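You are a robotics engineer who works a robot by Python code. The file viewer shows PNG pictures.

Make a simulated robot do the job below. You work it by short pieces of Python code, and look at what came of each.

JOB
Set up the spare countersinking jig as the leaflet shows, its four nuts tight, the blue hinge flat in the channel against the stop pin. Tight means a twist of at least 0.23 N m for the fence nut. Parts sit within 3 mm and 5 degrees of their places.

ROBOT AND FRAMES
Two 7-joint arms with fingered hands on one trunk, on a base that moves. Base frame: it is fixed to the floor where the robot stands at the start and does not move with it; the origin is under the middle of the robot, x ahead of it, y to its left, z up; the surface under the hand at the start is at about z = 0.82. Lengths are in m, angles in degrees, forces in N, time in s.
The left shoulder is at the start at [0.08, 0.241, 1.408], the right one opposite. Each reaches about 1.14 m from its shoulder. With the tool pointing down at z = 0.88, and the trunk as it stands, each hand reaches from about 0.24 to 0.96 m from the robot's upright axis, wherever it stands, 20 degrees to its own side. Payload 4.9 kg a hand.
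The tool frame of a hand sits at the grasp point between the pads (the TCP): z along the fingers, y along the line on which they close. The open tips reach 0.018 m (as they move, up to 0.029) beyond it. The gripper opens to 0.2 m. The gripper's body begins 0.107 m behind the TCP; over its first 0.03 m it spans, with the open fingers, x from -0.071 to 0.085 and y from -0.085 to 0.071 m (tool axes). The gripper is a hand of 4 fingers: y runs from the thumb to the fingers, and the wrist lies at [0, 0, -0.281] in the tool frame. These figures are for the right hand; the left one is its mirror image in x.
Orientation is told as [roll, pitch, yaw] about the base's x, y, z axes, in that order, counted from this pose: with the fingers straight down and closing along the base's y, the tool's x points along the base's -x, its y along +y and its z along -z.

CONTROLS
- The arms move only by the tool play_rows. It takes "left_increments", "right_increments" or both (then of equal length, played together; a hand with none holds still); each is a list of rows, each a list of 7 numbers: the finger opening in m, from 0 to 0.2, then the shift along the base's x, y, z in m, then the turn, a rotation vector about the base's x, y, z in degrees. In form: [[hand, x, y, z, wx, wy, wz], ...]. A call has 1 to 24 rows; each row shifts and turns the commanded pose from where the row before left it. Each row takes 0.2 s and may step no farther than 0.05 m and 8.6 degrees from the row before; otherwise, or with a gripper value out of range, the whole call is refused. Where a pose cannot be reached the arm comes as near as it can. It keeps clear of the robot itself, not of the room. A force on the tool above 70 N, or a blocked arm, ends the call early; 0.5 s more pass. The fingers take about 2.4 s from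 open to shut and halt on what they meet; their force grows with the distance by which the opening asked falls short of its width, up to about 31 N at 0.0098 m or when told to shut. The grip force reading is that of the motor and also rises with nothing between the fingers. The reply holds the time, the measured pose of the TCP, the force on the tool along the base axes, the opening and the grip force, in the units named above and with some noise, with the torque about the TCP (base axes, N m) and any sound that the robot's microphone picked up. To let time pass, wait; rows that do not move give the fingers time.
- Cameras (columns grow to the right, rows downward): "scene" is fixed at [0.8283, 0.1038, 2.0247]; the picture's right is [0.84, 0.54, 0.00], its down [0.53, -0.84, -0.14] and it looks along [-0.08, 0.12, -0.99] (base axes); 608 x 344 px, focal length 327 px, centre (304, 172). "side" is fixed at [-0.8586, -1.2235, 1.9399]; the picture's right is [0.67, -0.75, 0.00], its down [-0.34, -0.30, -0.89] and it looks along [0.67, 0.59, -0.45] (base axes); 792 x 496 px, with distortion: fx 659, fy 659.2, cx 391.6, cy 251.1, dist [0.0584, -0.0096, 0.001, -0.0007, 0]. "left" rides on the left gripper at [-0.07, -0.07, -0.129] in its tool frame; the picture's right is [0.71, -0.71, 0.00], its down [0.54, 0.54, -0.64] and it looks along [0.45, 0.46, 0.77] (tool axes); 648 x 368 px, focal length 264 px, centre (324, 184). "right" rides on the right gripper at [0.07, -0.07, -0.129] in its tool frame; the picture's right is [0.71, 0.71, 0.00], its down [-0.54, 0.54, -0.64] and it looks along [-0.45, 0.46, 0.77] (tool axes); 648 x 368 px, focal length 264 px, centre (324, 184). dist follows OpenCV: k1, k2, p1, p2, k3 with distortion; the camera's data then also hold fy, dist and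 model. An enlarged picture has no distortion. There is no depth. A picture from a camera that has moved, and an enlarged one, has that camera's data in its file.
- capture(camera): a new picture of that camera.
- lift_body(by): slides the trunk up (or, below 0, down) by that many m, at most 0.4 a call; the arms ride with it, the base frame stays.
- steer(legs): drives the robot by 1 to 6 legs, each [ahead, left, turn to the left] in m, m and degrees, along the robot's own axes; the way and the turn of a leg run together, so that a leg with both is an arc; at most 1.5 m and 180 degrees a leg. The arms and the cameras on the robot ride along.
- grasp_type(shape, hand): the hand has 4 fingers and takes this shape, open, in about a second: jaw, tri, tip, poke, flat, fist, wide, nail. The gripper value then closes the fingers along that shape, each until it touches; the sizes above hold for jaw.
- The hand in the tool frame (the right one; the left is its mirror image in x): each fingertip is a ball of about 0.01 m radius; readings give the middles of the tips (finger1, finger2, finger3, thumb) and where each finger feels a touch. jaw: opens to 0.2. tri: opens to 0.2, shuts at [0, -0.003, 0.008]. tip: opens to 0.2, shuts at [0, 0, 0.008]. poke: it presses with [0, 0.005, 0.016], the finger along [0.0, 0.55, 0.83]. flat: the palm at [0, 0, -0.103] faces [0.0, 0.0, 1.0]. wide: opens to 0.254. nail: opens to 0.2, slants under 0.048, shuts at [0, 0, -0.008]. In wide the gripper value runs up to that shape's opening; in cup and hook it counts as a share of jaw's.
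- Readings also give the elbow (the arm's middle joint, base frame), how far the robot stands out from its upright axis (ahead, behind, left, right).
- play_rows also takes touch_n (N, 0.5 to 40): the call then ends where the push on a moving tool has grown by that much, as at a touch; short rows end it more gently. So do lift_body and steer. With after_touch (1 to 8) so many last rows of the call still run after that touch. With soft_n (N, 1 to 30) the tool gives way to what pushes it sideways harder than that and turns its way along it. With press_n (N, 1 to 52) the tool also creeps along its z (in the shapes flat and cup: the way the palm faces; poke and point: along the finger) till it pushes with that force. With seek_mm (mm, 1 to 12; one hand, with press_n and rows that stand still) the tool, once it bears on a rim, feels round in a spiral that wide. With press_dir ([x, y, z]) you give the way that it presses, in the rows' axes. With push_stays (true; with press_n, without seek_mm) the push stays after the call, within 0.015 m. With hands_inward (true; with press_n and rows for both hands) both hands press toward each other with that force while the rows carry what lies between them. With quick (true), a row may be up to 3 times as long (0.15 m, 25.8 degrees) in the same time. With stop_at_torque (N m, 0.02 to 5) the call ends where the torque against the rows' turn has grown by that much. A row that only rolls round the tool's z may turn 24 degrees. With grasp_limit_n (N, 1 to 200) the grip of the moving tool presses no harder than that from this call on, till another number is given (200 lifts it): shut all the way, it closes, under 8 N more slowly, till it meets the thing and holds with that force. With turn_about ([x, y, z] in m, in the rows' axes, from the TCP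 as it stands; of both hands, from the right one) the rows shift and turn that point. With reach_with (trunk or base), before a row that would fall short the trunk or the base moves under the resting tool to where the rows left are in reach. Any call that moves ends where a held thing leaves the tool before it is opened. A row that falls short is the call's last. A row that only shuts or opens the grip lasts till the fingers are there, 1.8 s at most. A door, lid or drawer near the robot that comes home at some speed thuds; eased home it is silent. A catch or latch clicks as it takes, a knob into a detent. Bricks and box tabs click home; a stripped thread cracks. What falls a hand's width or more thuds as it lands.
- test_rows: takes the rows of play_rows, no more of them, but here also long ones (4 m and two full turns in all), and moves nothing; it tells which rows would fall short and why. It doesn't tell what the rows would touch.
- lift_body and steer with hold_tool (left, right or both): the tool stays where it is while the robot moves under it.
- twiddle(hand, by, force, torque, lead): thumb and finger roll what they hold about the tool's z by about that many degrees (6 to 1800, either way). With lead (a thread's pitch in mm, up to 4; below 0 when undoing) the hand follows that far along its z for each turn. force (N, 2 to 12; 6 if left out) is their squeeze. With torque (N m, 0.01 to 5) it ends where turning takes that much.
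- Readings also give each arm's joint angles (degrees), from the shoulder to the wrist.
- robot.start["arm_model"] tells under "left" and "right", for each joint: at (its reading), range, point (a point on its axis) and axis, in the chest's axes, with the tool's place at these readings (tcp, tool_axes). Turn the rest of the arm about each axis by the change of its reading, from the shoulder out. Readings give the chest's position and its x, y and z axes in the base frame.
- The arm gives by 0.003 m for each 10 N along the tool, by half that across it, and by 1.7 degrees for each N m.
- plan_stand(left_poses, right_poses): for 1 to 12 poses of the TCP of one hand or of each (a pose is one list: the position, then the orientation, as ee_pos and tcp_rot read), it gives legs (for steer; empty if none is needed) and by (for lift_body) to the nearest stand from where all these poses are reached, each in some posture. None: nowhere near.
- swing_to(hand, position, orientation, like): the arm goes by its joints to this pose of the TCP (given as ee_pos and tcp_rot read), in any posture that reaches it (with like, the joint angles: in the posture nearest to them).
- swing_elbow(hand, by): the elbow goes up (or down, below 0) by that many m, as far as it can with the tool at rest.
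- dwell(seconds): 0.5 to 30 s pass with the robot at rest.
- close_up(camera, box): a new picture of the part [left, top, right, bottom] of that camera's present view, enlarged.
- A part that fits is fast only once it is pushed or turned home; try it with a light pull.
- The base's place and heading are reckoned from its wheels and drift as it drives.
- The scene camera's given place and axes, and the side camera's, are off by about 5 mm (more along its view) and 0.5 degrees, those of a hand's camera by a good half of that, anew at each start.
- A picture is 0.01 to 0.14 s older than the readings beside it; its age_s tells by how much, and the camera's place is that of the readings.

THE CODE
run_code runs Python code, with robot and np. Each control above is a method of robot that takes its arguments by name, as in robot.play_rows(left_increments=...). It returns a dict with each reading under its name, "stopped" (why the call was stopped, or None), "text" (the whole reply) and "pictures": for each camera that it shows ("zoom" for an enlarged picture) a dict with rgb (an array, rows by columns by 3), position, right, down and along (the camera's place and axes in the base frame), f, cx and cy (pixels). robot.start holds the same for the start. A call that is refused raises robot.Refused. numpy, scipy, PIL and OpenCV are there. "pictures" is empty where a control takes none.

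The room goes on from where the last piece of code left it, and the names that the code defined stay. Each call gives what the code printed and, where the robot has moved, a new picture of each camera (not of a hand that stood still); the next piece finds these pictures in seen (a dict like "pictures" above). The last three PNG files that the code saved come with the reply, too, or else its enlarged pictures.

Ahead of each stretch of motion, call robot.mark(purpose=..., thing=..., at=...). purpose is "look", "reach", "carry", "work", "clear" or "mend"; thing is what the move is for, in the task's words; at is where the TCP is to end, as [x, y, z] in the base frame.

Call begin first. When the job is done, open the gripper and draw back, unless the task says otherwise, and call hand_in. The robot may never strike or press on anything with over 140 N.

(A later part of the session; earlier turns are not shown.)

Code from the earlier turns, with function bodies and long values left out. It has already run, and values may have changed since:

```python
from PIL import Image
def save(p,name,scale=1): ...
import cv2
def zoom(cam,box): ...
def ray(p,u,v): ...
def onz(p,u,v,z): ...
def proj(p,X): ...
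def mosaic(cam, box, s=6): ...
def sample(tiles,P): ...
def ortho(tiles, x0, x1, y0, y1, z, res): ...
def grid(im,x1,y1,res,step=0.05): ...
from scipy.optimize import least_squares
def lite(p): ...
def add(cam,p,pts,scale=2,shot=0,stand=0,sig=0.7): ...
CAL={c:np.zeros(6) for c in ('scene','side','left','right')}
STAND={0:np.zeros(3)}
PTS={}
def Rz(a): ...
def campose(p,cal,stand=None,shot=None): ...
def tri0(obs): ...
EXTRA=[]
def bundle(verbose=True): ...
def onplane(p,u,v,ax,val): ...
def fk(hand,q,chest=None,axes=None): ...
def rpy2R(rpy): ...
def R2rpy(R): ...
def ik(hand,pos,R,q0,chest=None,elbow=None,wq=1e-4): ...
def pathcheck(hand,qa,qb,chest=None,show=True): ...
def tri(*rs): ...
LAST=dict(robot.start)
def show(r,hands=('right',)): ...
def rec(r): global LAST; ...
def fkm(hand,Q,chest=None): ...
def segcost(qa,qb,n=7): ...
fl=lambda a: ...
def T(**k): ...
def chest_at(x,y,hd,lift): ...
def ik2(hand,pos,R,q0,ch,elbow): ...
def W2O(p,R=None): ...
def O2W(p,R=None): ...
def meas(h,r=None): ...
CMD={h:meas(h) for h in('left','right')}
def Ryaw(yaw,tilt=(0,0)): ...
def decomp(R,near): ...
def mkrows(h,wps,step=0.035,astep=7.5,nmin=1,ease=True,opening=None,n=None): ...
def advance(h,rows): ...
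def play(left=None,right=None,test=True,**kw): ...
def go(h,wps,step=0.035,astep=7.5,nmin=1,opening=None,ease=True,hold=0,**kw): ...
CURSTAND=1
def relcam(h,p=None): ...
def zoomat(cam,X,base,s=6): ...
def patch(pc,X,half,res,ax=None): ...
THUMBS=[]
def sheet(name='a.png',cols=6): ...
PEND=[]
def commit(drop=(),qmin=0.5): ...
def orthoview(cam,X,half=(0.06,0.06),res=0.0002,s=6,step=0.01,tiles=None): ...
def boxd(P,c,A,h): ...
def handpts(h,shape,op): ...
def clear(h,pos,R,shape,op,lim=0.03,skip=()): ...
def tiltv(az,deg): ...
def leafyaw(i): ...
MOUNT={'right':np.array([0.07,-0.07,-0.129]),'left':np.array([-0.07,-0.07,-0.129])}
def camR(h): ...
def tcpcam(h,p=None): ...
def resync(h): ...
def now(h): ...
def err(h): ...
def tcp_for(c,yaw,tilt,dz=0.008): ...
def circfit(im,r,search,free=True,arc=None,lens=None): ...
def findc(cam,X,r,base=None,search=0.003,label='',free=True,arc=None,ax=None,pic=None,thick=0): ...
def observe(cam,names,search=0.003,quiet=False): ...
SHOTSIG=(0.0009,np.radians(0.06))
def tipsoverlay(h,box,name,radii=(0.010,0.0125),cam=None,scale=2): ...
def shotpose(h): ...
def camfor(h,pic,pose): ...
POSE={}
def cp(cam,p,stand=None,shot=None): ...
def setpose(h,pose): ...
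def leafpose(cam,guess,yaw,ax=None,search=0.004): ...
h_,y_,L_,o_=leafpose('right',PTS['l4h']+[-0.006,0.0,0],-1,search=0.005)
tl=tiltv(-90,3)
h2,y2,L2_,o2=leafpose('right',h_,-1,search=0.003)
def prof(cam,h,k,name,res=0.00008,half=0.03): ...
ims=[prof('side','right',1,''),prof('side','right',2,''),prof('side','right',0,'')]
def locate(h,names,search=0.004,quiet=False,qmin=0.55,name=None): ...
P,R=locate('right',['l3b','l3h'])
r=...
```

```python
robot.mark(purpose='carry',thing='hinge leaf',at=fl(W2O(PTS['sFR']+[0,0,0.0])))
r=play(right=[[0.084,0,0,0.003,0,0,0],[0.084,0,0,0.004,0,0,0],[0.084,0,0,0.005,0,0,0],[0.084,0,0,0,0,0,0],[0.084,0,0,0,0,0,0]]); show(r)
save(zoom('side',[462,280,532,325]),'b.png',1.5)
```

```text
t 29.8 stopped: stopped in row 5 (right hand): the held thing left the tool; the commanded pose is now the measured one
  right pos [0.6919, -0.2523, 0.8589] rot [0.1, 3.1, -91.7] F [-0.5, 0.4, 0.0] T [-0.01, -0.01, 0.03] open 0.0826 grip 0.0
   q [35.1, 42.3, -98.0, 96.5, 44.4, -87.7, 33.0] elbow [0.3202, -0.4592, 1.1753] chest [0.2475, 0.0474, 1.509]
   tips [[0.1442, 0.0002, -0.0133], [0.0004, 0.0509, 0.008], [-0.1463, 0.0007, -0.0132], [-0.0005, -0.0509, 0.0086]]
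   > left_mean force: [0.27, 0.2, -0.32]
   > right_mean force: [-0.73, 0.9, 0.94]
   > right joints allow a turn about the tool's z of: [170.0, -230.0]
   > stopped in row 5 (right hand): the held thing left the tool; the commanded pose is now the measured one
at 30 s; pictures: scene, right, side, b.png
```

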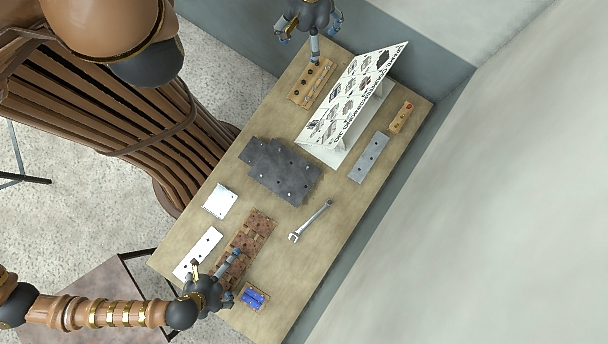

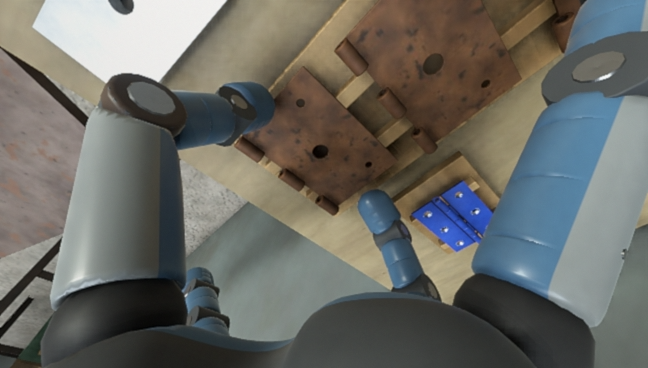

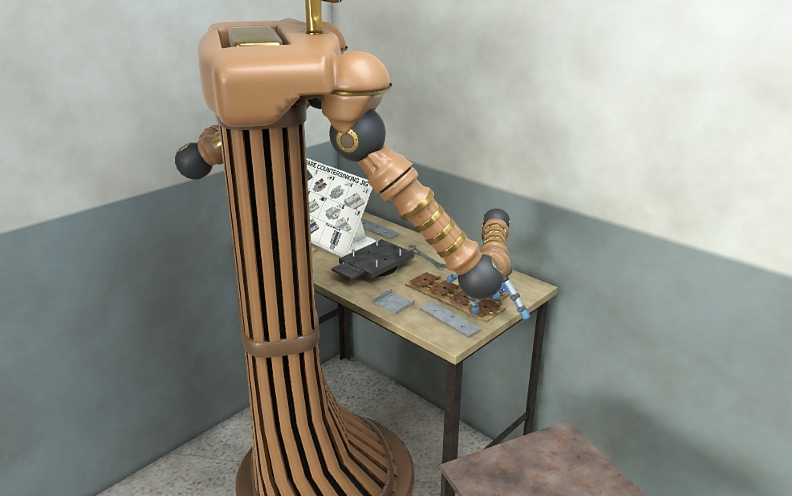

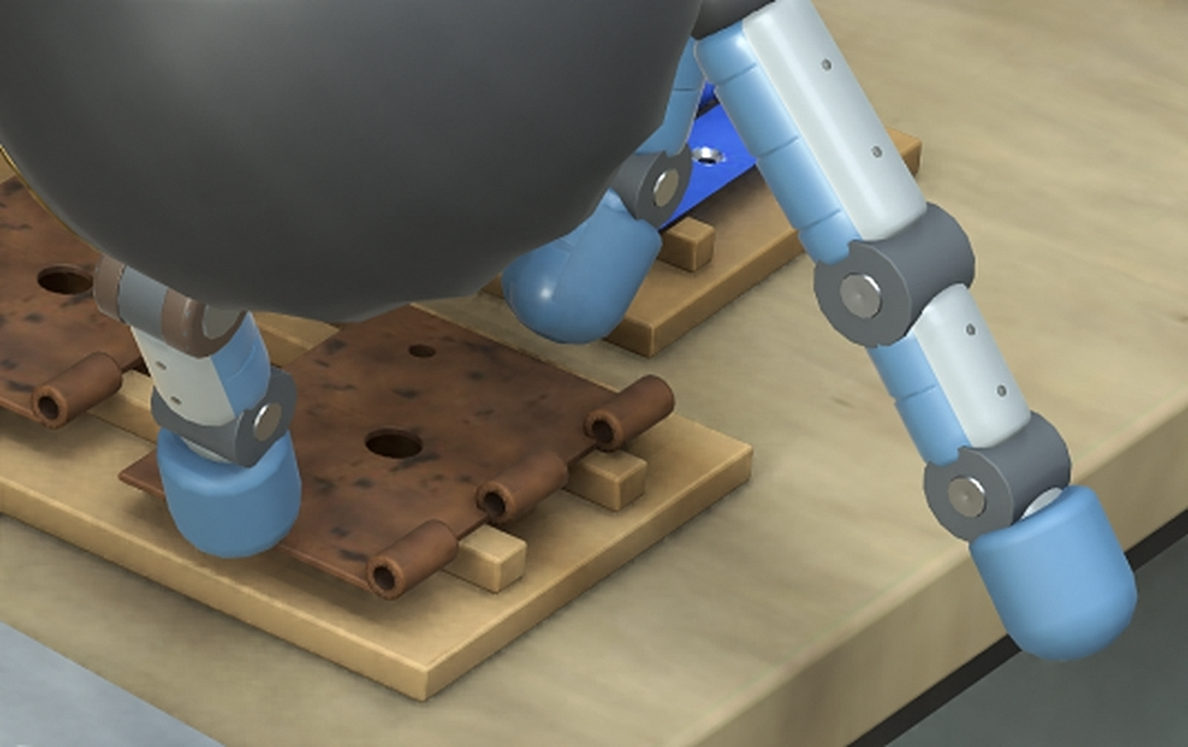

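```python
EXTRA[:]=[]; sol=bundle()
P,R=locate('right',['l3b','l3h','l3a']); commit()
h_,y_,L_,o_=leafpose('right',np.r_[h_[:2],PTS['l3h'][2]],-1,search=0.003); print(h_,y_,L_); sheet()
CMD['right']=W2O(P,R)
yaw=-90+y_; g=tcp_for(h_+[0,-0.002,0],yaw,tl); g[2]=0.853
r=go('right',[(g,yaw,tl,0.098)],nmin=2); show(r)
r=play(right=[[0.098,0,0,-0.002,0,0,0]]*6,touch_n=1.0); show(r)
```

```text
rms 0.26530133313604565 bad []
scene [ 0.66 -1.33 -8.59] [0.28  0.195 0.313]
side [-0.46 -1.05 -2.06] [ 0.06   0.106 -0.131]
left [ 1.15 -1.55  1.21] [ 0.131  0.002 -0.001]
right [ 1.09 -0.45 -0.15] [ 0.057 -0.148  0.098]
stand 1 [-2.2374 -4.5011] 0.5077588406351061
{'plate': np.float64(0.8654), 'stud': np.float64(0.8903), 'leaf': np.float64(0.8373), 'bar': np.float64(0.8292), 'nut': np.float64(0.8352), 'wash': np.float64(0.8368), 'hinge': np.float64(0.8371), 'table': np.float64(0.8196), 'pin': np.float64(0.8726), 'ext': np.float64(0.8627), 'rack': np.float64(0.8262), 'q': np.float64(0.8268), 'tray': np.float64(0.8213)}
locate [('l3b', 0.99), ('l3h', 0.75)] P [ 0.692  -0.2505  0.8592] -cmd [0.03 0.68 0.42] shot [0.05 0.39 0.38] sd [0.39 0.22 0.62] res [ 0.2  0.2 -0.2 -0.1]
[ 0.69   -0.2495  0.8372] -0.817072041239085 0.06400874218307295
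t 30.6 stopped: None
  right pos [0.6891, -0.2539, 0.8519] rot [0.0, 3.1, -91.6] F [-0.3, 0.8, 0.5] T [0.02, -0.02, 0.01] open 0.0968 grip 0.0
   q [35.4, 42.0, -98.4, 96.0, 44.1, -87.1, 32.5] elbow [0.3226, -0.4589, 1.1742] chest [0.2474, 0.0473, 1.509]
   tips [[0.1461, 0.0003, -0.013], [0.0004, 0.0582, 0.0087], [-0.1463, 0.0007, -0.0132], [-0.0003, -0.0585, 0.0081]]
   > right joints allow a turn about the tool's z of: [170.0, -230.0]
t 31.9 stopped: stopped in row 4 (right hand): the force on the tool changed by as much as was asked; the commanded pose now lies on the row's line, as far along as the tool got
  right pos [0.689, -0.2523, 0.8471] rot [0.1, 3.1, -91.6] F [-0.3, 0.2, -0.3] T [0.02, -0.01, 0.0] open 0.0978 grip 0.0
   q [35.4, 41.8, -98.6, 95.6, 43.8, -86.8, 32.4] elbow [0.3178, -0.4567, 1.1703] chest [0.2475, 0.0474, 1.509]
   tips [[0.1461, 0.0003, -0.013], [-0.0006, 0.0595, 0.0078], [-0.1463, 0.0007, -0.0132], [-0.0003, -0.0585, 0.0081]]
   > right joints allow a turn about the tool's z of: [170.0, -230.0]
   > stopped in row 4 (right hand): the force on the tool changed by as much as was asked; the commanded pose now lies on the row's line, as far along as the tool got
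at 32 s; pictures: scene, right, side, a.png
```

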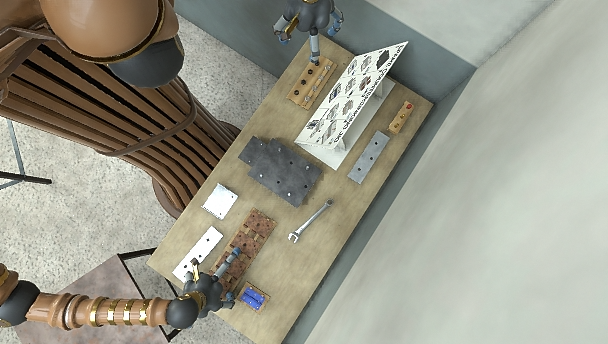

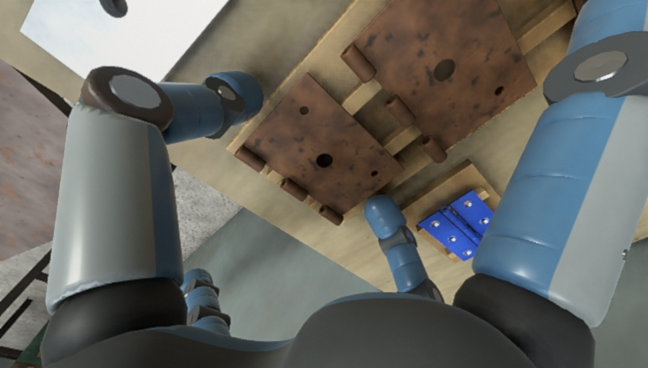

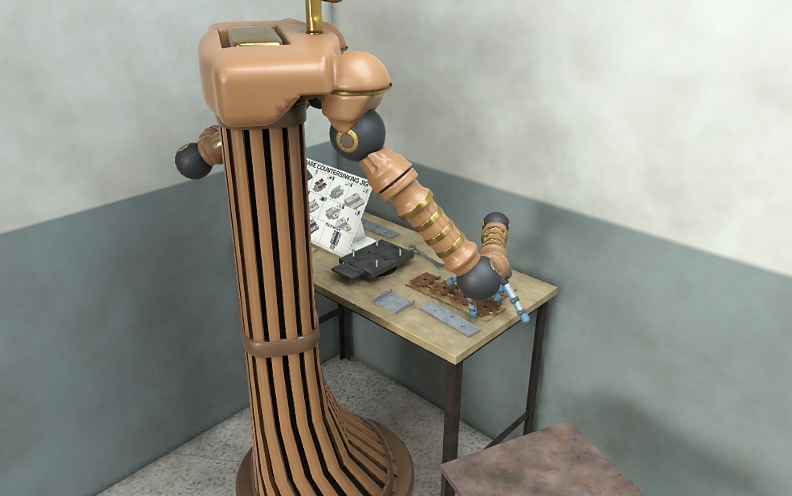

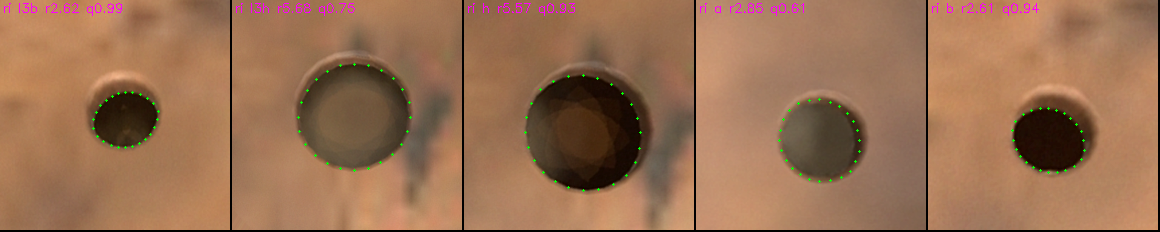

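```python
P,R=locate('right',['l3b','l3h']); commit(); THUMBS.clear()
robot.mark(purpose='mend',thing='hinge leaf (pinch at the lowest height)',at=fl(CMD['right'][0]))
r=play(right=[[0.092,0,0,-0.001,0,0,0],[0.092,0,0,0,0,0,0],[0.092,0,0,0,0,0,0]],grasp_limit_n=16); show(r)
r=play(right=[[0.087,0,0,0,0,0,0]]*3); show(r)
save(zoom('side',[462,285,532,330]),'b.png',1.5); save(zoom('right',[330,160,438,240]),'a.png',2)
```

```text
locate [('l3b', 0.96), ('l3h', 0.76)] P [ 0.6898 -0.2517  0.8487] -cmd [ 0.3   2.08 -0.09] shot [0.53 0.48 0.75] sd [0.42 0.22 0.63] res [ 0.3 -0.  -0.2  0.1]
t 32.8 stopped: None
  right pos [0.6891, -0.2525, 0.8471] rot [0.2, 3.0, -91.6] F [-0.7, 0.2, 1.5] T [0.0, -0.14, -0.03] open 0.0915 grip 0.0
   q [35.5, 41.7, -98.7, 95.5, 43.6, -86.6, 32.3] elbow [0.3178, -0.4567, 1.1703] chest [0.247, 0.0476, 1.5091]
   tips [[0.1461, 0.0003, -0.013], [0.0, 0.0538, 0.0083], [-0.1463, 0.0007, -0.0132], [0.0002, -0.056, 0.0075]]
   > left_mean force: [-0.06, 0.19, -0.1]
   > right_mean force: [0.24, 0.33, 1.5]
   > right_touch: [-, [-0.0056, 0.0534, 0.0187], -, -]
   > right joints allow a turn about the tool's z of: [170.0, -230.0]
t 34.1 stopped: None
  right pos [0.6895, -0.2525, 0.8468] rot [0.1, 3.1, -91.5] F [0.6, 0.4, 1.4] T [0.01, -0.04, -0.02] open 0.0888 grip 5.4
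   q [35.4, 41.7, -98.6, 95.4, 43.7, -86.6, 32.3] elbow [0.3178, -0.4567, 1.1703] chest [0.2474, 0.0475, 1.509]
   tips [[0.1238, 0.0006, 0.0035], [-0.0004, 0.0517, 0.0074], [-0.1234, 0.0001, 0.0016], [0.0005, -0.0531, 0.0075]]
   > left_mean force: [0.11, 0.16, 0.11]
   > right_mean force: [0.22, 0.06, 2.08]
   > right_touch: [-, [-0.0001, 0.0446, 0.0093], -, [-0.0001, -0.0451, 0.0088]]
   > right joints allow a turn about the tool's z of: [170.0, -230.0]
at 34 s; pictures: scene, right, side, b.png, a.png
```

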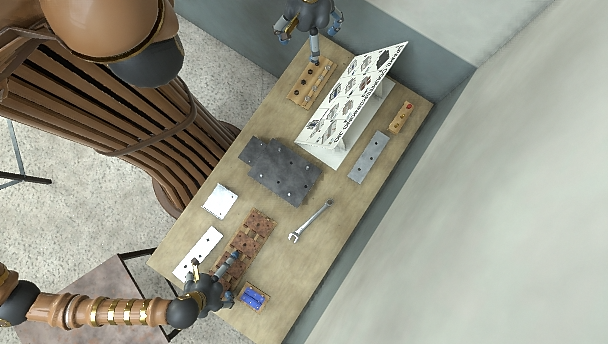

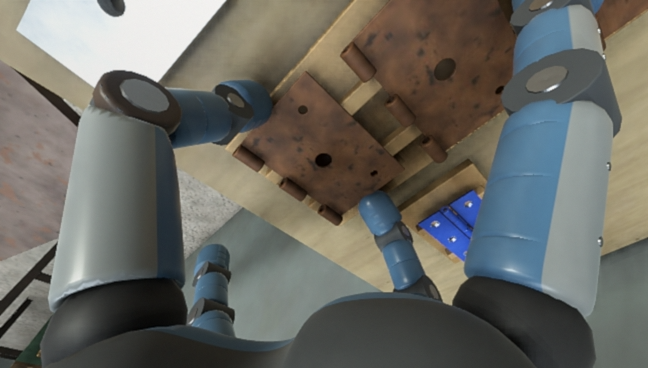

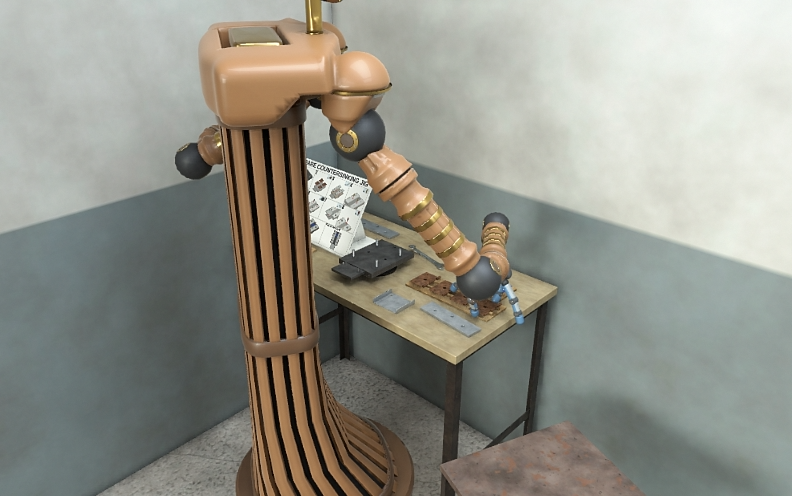

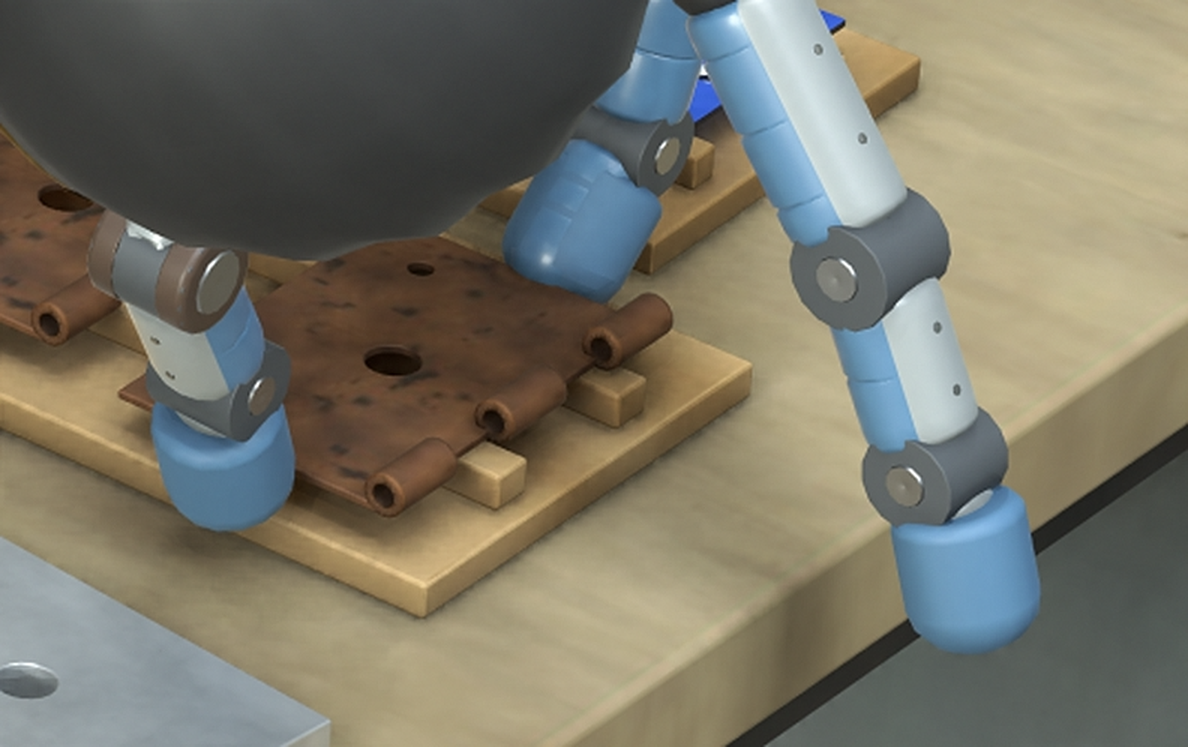

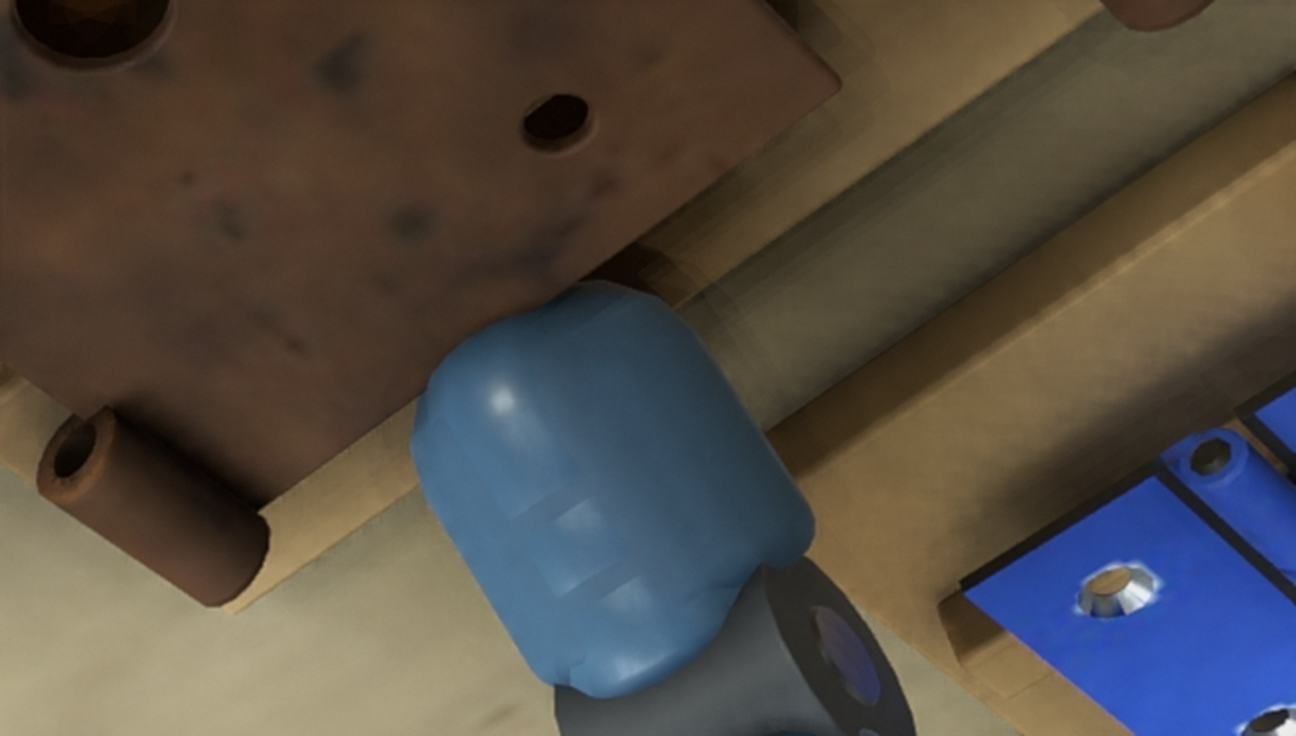

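```python
robot.mark(purpose='carry',thing='hinge leaf',at=fl(W2O(PTS['sFR'])))
r=play(right=[[0.087,0,0,0.002,0,0,0],[0.087,0,0,0.003,0,0,0],[0.087,0,0,0.003,0,0,0],[0.087,0,0,0,0,0,0],[0.087,0,0,0,0,0,0]]); show(r)
save(zoom('side',[462,282,532,327]),'b.png',1.5)
```

```text
t 35.6 stopped: stopped in row 5 (right hand): the held thing left the tool; the commanded pose is now the measured one
  right pos [0.6892, -0.2543, 0.8551] rot [0.0, 3.1, -91.5] F [-0.3, 0.3, -0.6] T [-0.02, -0.05, -0.02] open 0.0868 grip 0.1
   q [35.4, 42.0, -98.2, 96.2, 44.0, -87.5, 32.5] elbow [0.3212, -0.459, 1.1689] chest [0.2474, 0.0474, 1.509]
   tips [[0.1442, 0.0009, -0.0122], [-0.0001, 0.0529, 0.008], [-0.1422, 0.0006, -0.0101], [-0.0011, -0.0531, 0.0078]]
   > left_mean force: [-0.01, 0.19, -0.23]
   > right_mean force: [0.06, 0.0, 0.07]
   > right joints allow a turn about the tool's z of: [170.0, -230.0]
   > stopped in row 5 (right hand): the held thing left the tool; the commanded pose is now the measured one
at 36 s; pictures: scene, right, side, b.png
```

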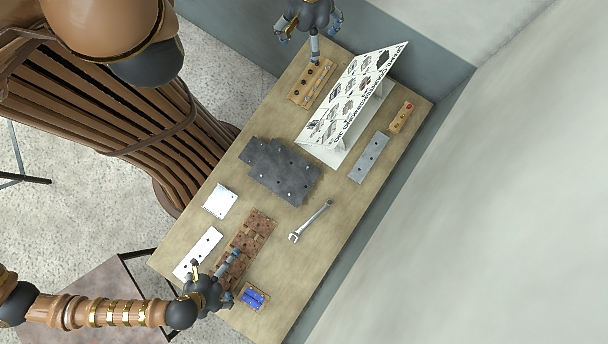

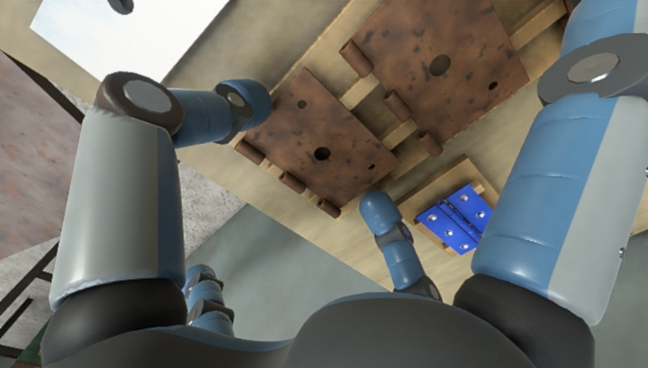

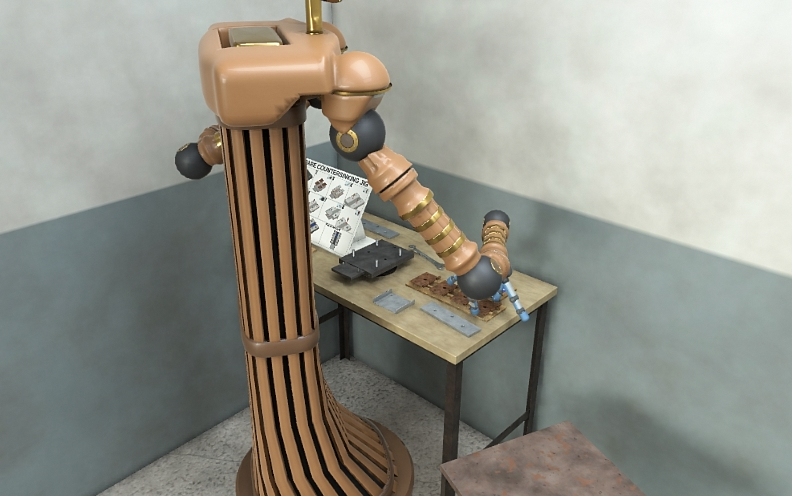

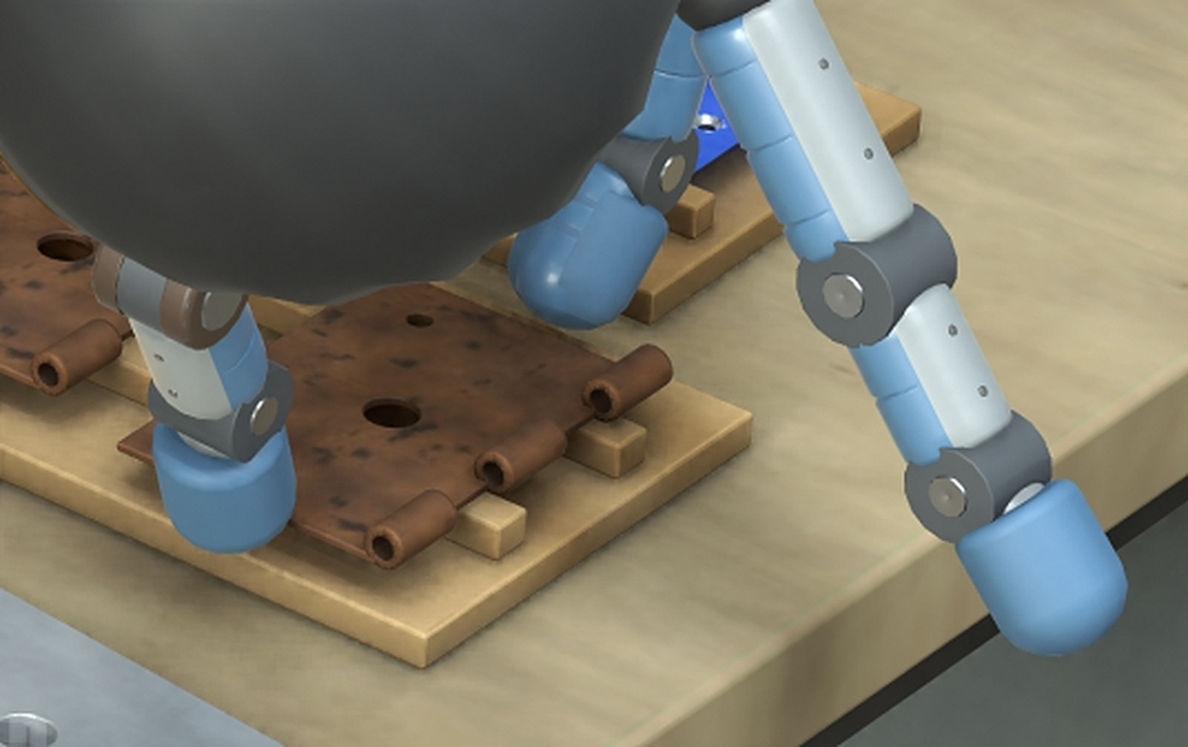

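```python
P,R=locate('right',['l3b','l3h']); commit()
h_,y_,L_,o_=leafpose('right',np.r_[h_[:2],PTS['l3h'][2]],-1,search=0.003); print(h_,y_,L_); THUMBS.clear()
CMD['right']=W2O(P,R)
yaw=-90+y_; tl=tiltv(-90,3); g=tcp_for(h_+[0,-0.002,0],yaw,tl); g[2]=P[2]-0.001
robot.mark(purpose='mend',thing='hinge leaf (firmer pinch)',at=fl(W2O([g[0],g[1],0.8465])))
r=go('right',[(g,yaw,tl,0.095)],nmin=1)
r=play(right=[[0.095,0,0,-0.002,0,0,0]]*6,touch_n=2.0); show(r)
r=play(right=[[0.095,0,0,-0.001,0,0,0],[0.080,0,0,0,0,0,0],[0.080,0,0,0,0,0,0],[0.080,0,0,0,0,0,0]],grasp_limit_n=26); show(r)
save(zoom('side',[462,285,532,330]),'b.png',1.5); save(zoom('right',[330,160,438,240]),'a.png',2)
```

```text
locate [('l3b', 1.0), ('l3h', 0.79)] P [ 0.6902 -0.2522  0.8555] -cmd [ 0.03 -0.17  0.26] shot [0.49 0.16 0.31] sd [0.4  0.22 0.61] res [ 0.1 -0.3 -0.1  0.3]
[ 0.6887 -0.25    0.8372] -0.8225073546933637 0.06422348047972631
t 37.6 stopped: stopped in row 5 (right hand): the force on the tool changed by as much as was asked; the commanded pose now lies on the row's line, as far along as the tool got
  right pos [0.6873, -0.2522, 0.8486] rot [-0.1, 2.9, -91.1] F [-0.1, 0.6, 0.3] T [-0.06, 0.0, 0.01] open 0.0948 grip 0.0
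   q [35.6, 41.6, -98.6, 95.7, 43.6, -86.9, 31.9] elbow [0.3199, -0.4546, 1.1718] chest [0.2475, 0.0473, 1.509]
   tips [[0.1458, 0.0001, -0.0131], [0.0, 0.0563, 0.0081], [-0.1428, -0.0011, -0.0097], [-0.0003, -0.0571, 0.0083]]
   > right_touch: [-, [-0.0065, 0.0575, 0.0188], -, -]
   > right joints allow a turn about the tool's z of: [170.0, -230.0]
   > stopped in row 5 (right hand): the force on the tool changed by as much as was asked; the commanded pose now lies on the row's line, as far along as the tool got
t 39.3 stopped: None
  right pos [0.6861, -0.2529, 0.8512] rot [-0.3, 2.9, -91.1] F [-0.2, -1.3, 11.6] T [-0.03, 0.21, 0.0] open 0.0762 grip 4.0
   q [35.4, 41.8, -98.4, 95.9, 44.0, -87.5, 31.9] elbow [0.3191, -0.4561, 1.1709] chest [0.2465, 0.0479, 1.5091]
   tips [[0.1256, -0.0002, 0.0009], [0.0001, 0.0409, 0.0048], [-0.1293, -0.0006, -0.0001], [0.0005, -0.0417, 0.0061]]
   > left_mean force: [-0.11, -0.32, -0.01]
   > right_mean force: [-0.2, -0.46, 8.67]
   > right_touch: [-, [-0.0002, 0.0431, 0.0146], -, [-0.0002, -0.0419, 0.0145]]
   > right joints allow a turn about the tool's z of: [170.0, -230.0]
at 39 s; pictures: scene, right, side, b.png, a.png
```

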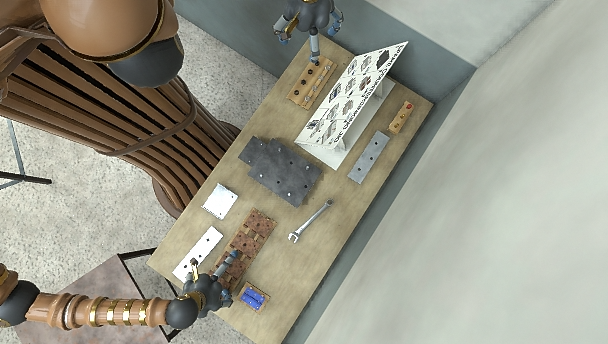

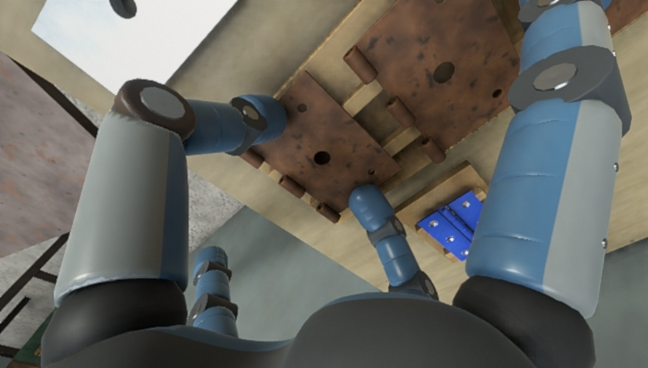

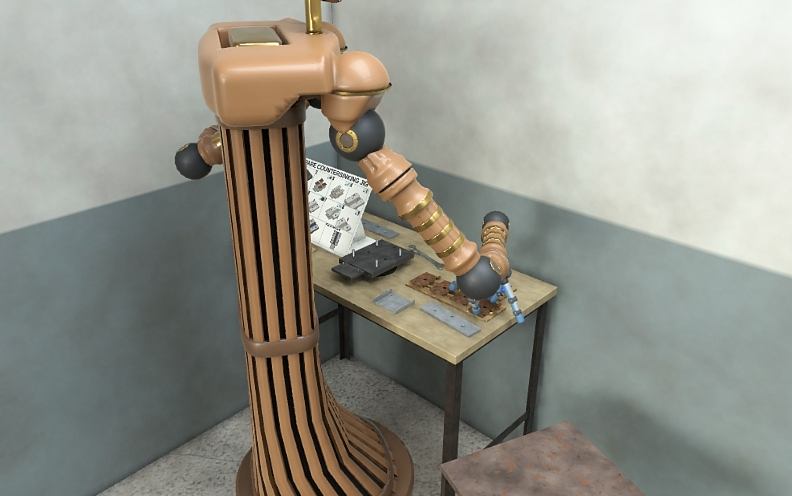

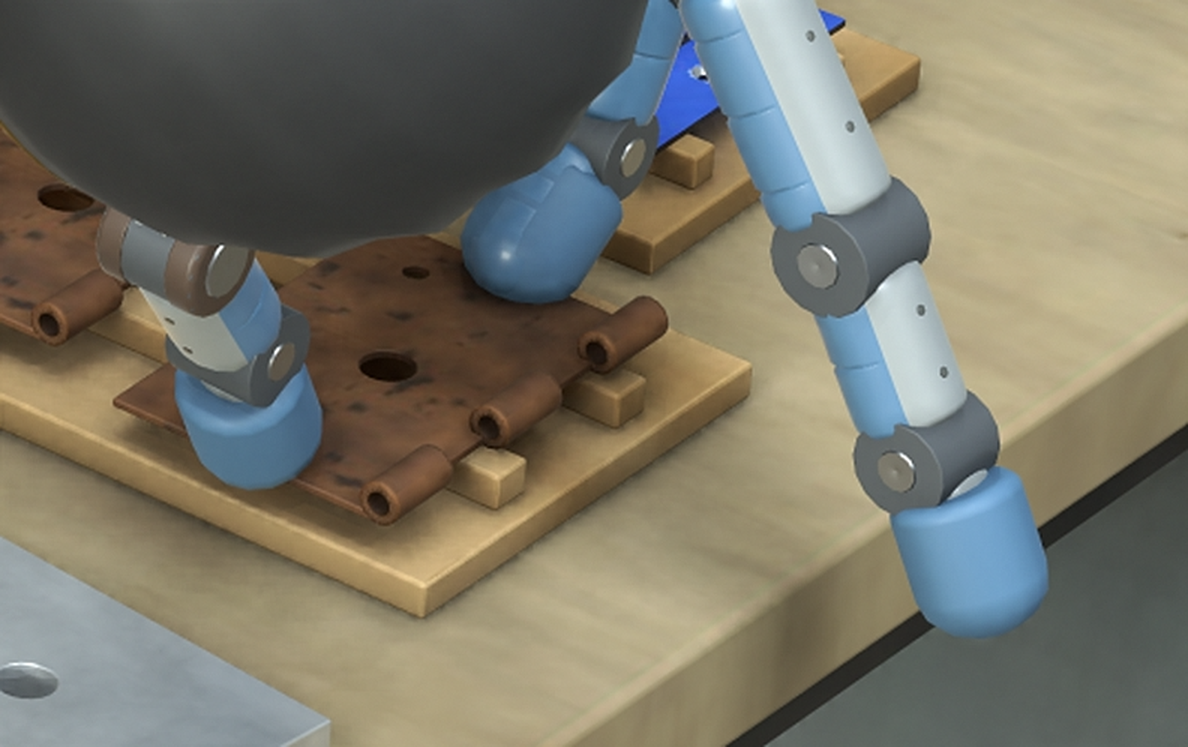

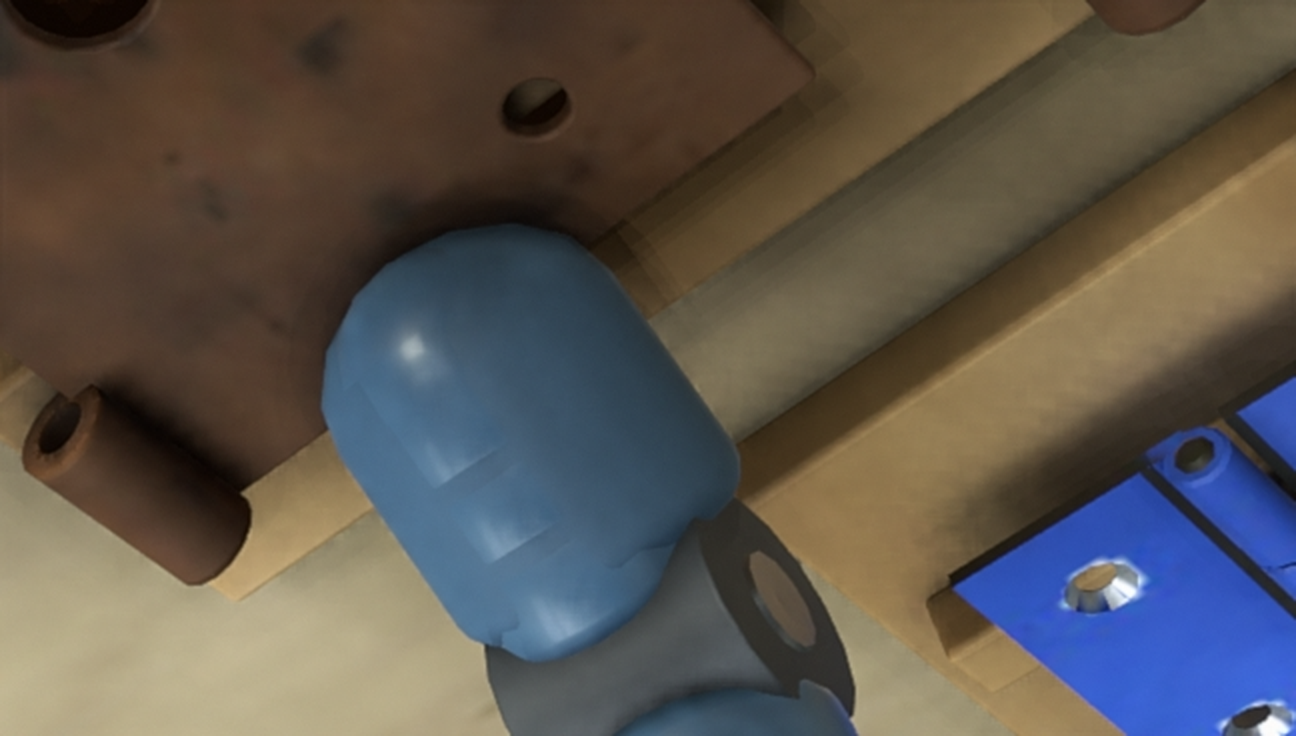

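```python
robot.mark(purpose='mend',thing='hinge leaf (let go, to pinch from lower down)',at=fl(CMD['right'][0]+[0,0,0.004]))
r=play(right=[[0.09,0,0,0.004,0,0,0],[0.097,0,0,0.001,0,0,0],[0.097,0,0,0,0,0,0],[0.097,0,0,0,0,0,0]]); show(r)
P,R=locate('right',['l3b','l3h']); commit()
h_,y_,L_,o_=leafpose('right',np.r_[h_[:2],PTS['l3h'][2]],-1,search=0.004); print(h_,y_,L_); sheet()
```

```text
t 40.6 stopped: None
  right pos [0.6882, -0.253, 0.8528] rot [0.1, 3.0, -91.1] F [-1.3, -0.2, 2.4] T [-0.04, -0.09, -0.01] open 0.1018 grip 0.0
   q [35.7, 41.8, -98.5, 96.4, 43.7, -87.4, 32.1] elbow [0.3193, -0.4574, 1.1716] chest [0.2471, 0.0475, 1.509]
   tips [[0.1437, 0.0003, -0.0108], [-0.0003, 0.0621, 0.008], [-0.1453, 0.0001, -0.0128], [0.0009, -0.0591, 0.0081]]
   > left_mean force: [0.23, 0.17, -0.08]
   > right_mean force: [-1.41, 0.25, 2.92]
   > right_touch: [-, [0.0011, 0.0635, 0.0166], -, -]
   > right joints allow a turn about the tool's z of: [170.0, -230.0]
locate [('l3b', 0.97), ('l3h', 0.82)] P [ 0.6885 -0.2515  0.8536] -cmd [-0.34  0.27  1.62] shot [0.27 0.3  0.68] sd [0.41 0.22 0.63] res [ 0.4  0.1 -0.3  0. ]
[ 0.6925 -0.2504  0.8372] 3.0989779577251784 0.06051296931655969
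at 41 s; pictures: scene, right, side, a.png
```

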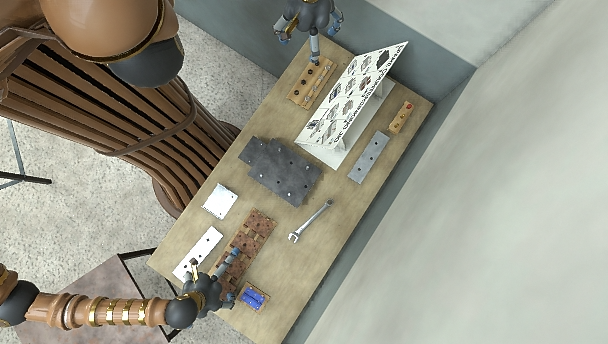

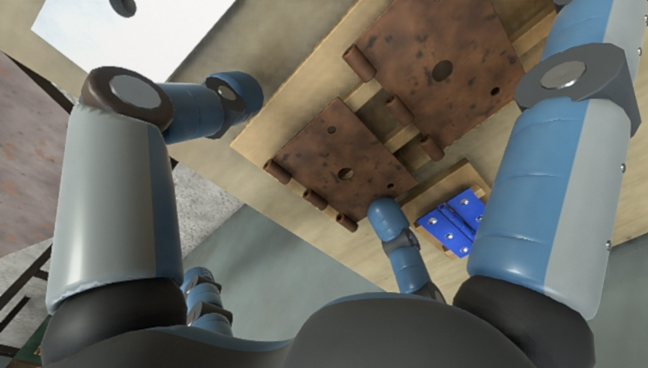

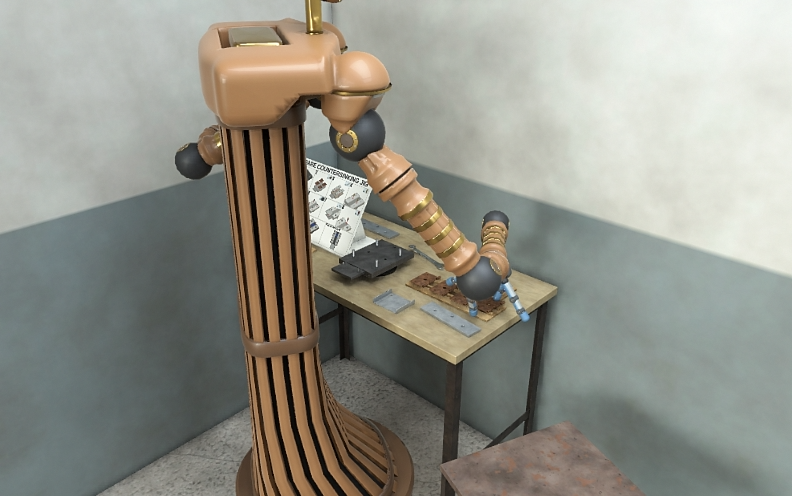

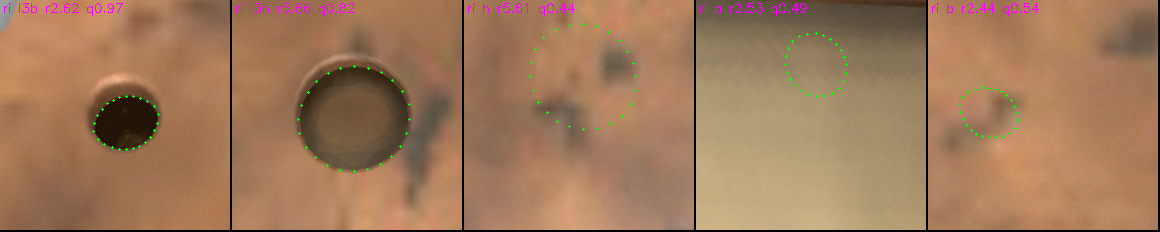

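```python
r=play(right=[[0.097,0,0,0.005,0,0,0],[0.097,0.008,0,0.001,0,0,0],[0.097,0.008,0,0,0,0,0]]); show(r)
P,R=locate('right',['l3b','l3h']); commit()
pc=cp('right',robot.capture(camera='right')['pictures']['right'])
Image.fromarray(orthoview('right',np.array([0.705,-0.25,0.8372]),(0.06,0.05),0.0002,s=3)).save('b.png')
h_,y_,L_,o_=leafpose('right',np.r_[0.710,-0.250,PTS['l3h'][2]],-1,search=0.007); print(h_,y_,L_); sheet()
```

```text
t 41.8 stopped: None
  right pos [0.7029, -0.2514, 0.859] rot [-0.3, 3.0, -91.1] F [0.0, 0.0, 0.0] T [0.02, 0.01, -0.06] open 0.0965 grip 0.1
   q [32.6, 42.4, -95.7, 94.1, 44.9, -87.7, 31.6] elbow [0.3352, -0.4533, 1.1756] chest [0.2479, 0.0484, 1.5085]
   tips [[0.1437, 0.0003, -0.0108], [0.0004, 0.0592, 0.0092], [-0.1449, 0.0001, -0.012], [0.0009, -0.0591, 0.0081]]
   > right_touch: [-, [0.0014, 0.0608, 0.018], -, -]
   > right joints allow a turn about the tool's z of: [170.0, -230.0]
locate [('l3b', 0.94), ('l3h', 0.74)] P [ 0.7058 -0.2521  0.8589] -cmd [ 0.89 -0.54  0.86] shot [ 1.07 -1.02  0.31] sd [0.36 0.22 0.63] res [ 0.   0.  -0.   0.2]
[ 0.715  -0.2514  0.8372] -10.567759274784523 0.06635838632428133
at 42 s; pictures: scene, right, side, b.png, a.png
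```

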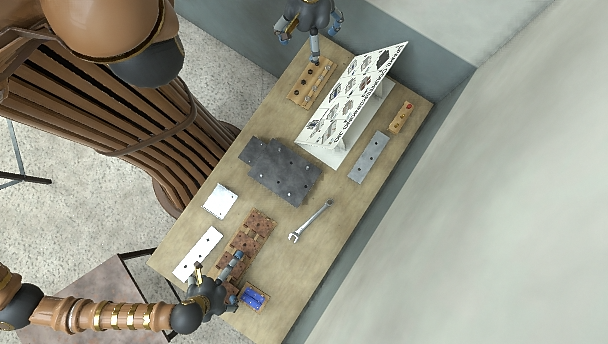

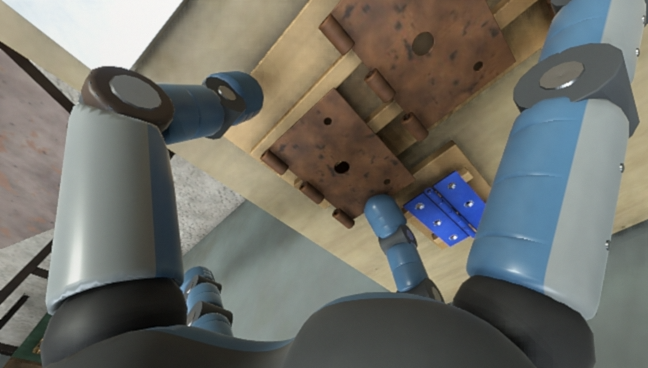

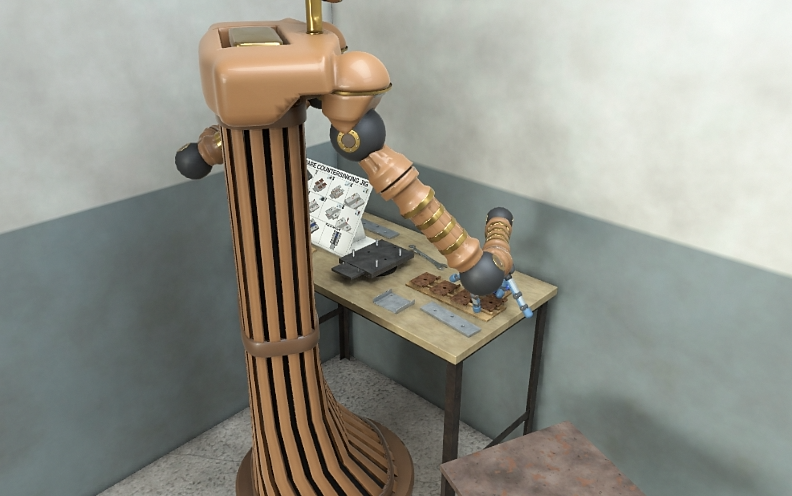

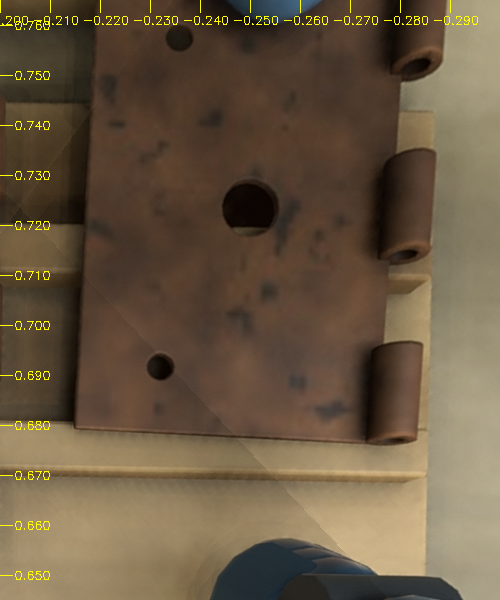

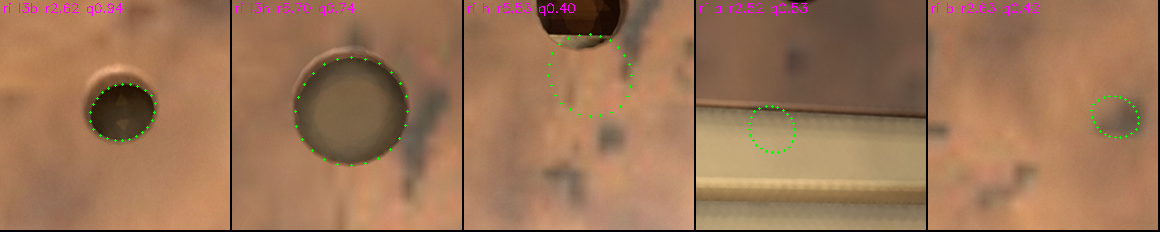

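```python
save(zoom('side',[470,283,514,312]),'b.png',2); save(zoom('right',[340,165,448,240]),'a.png',2)
save(zoom('scene',[205,270,275,315]),'c.png',2)
```

```text
at 42 s; pictures: b.png, a.png, c.png
```

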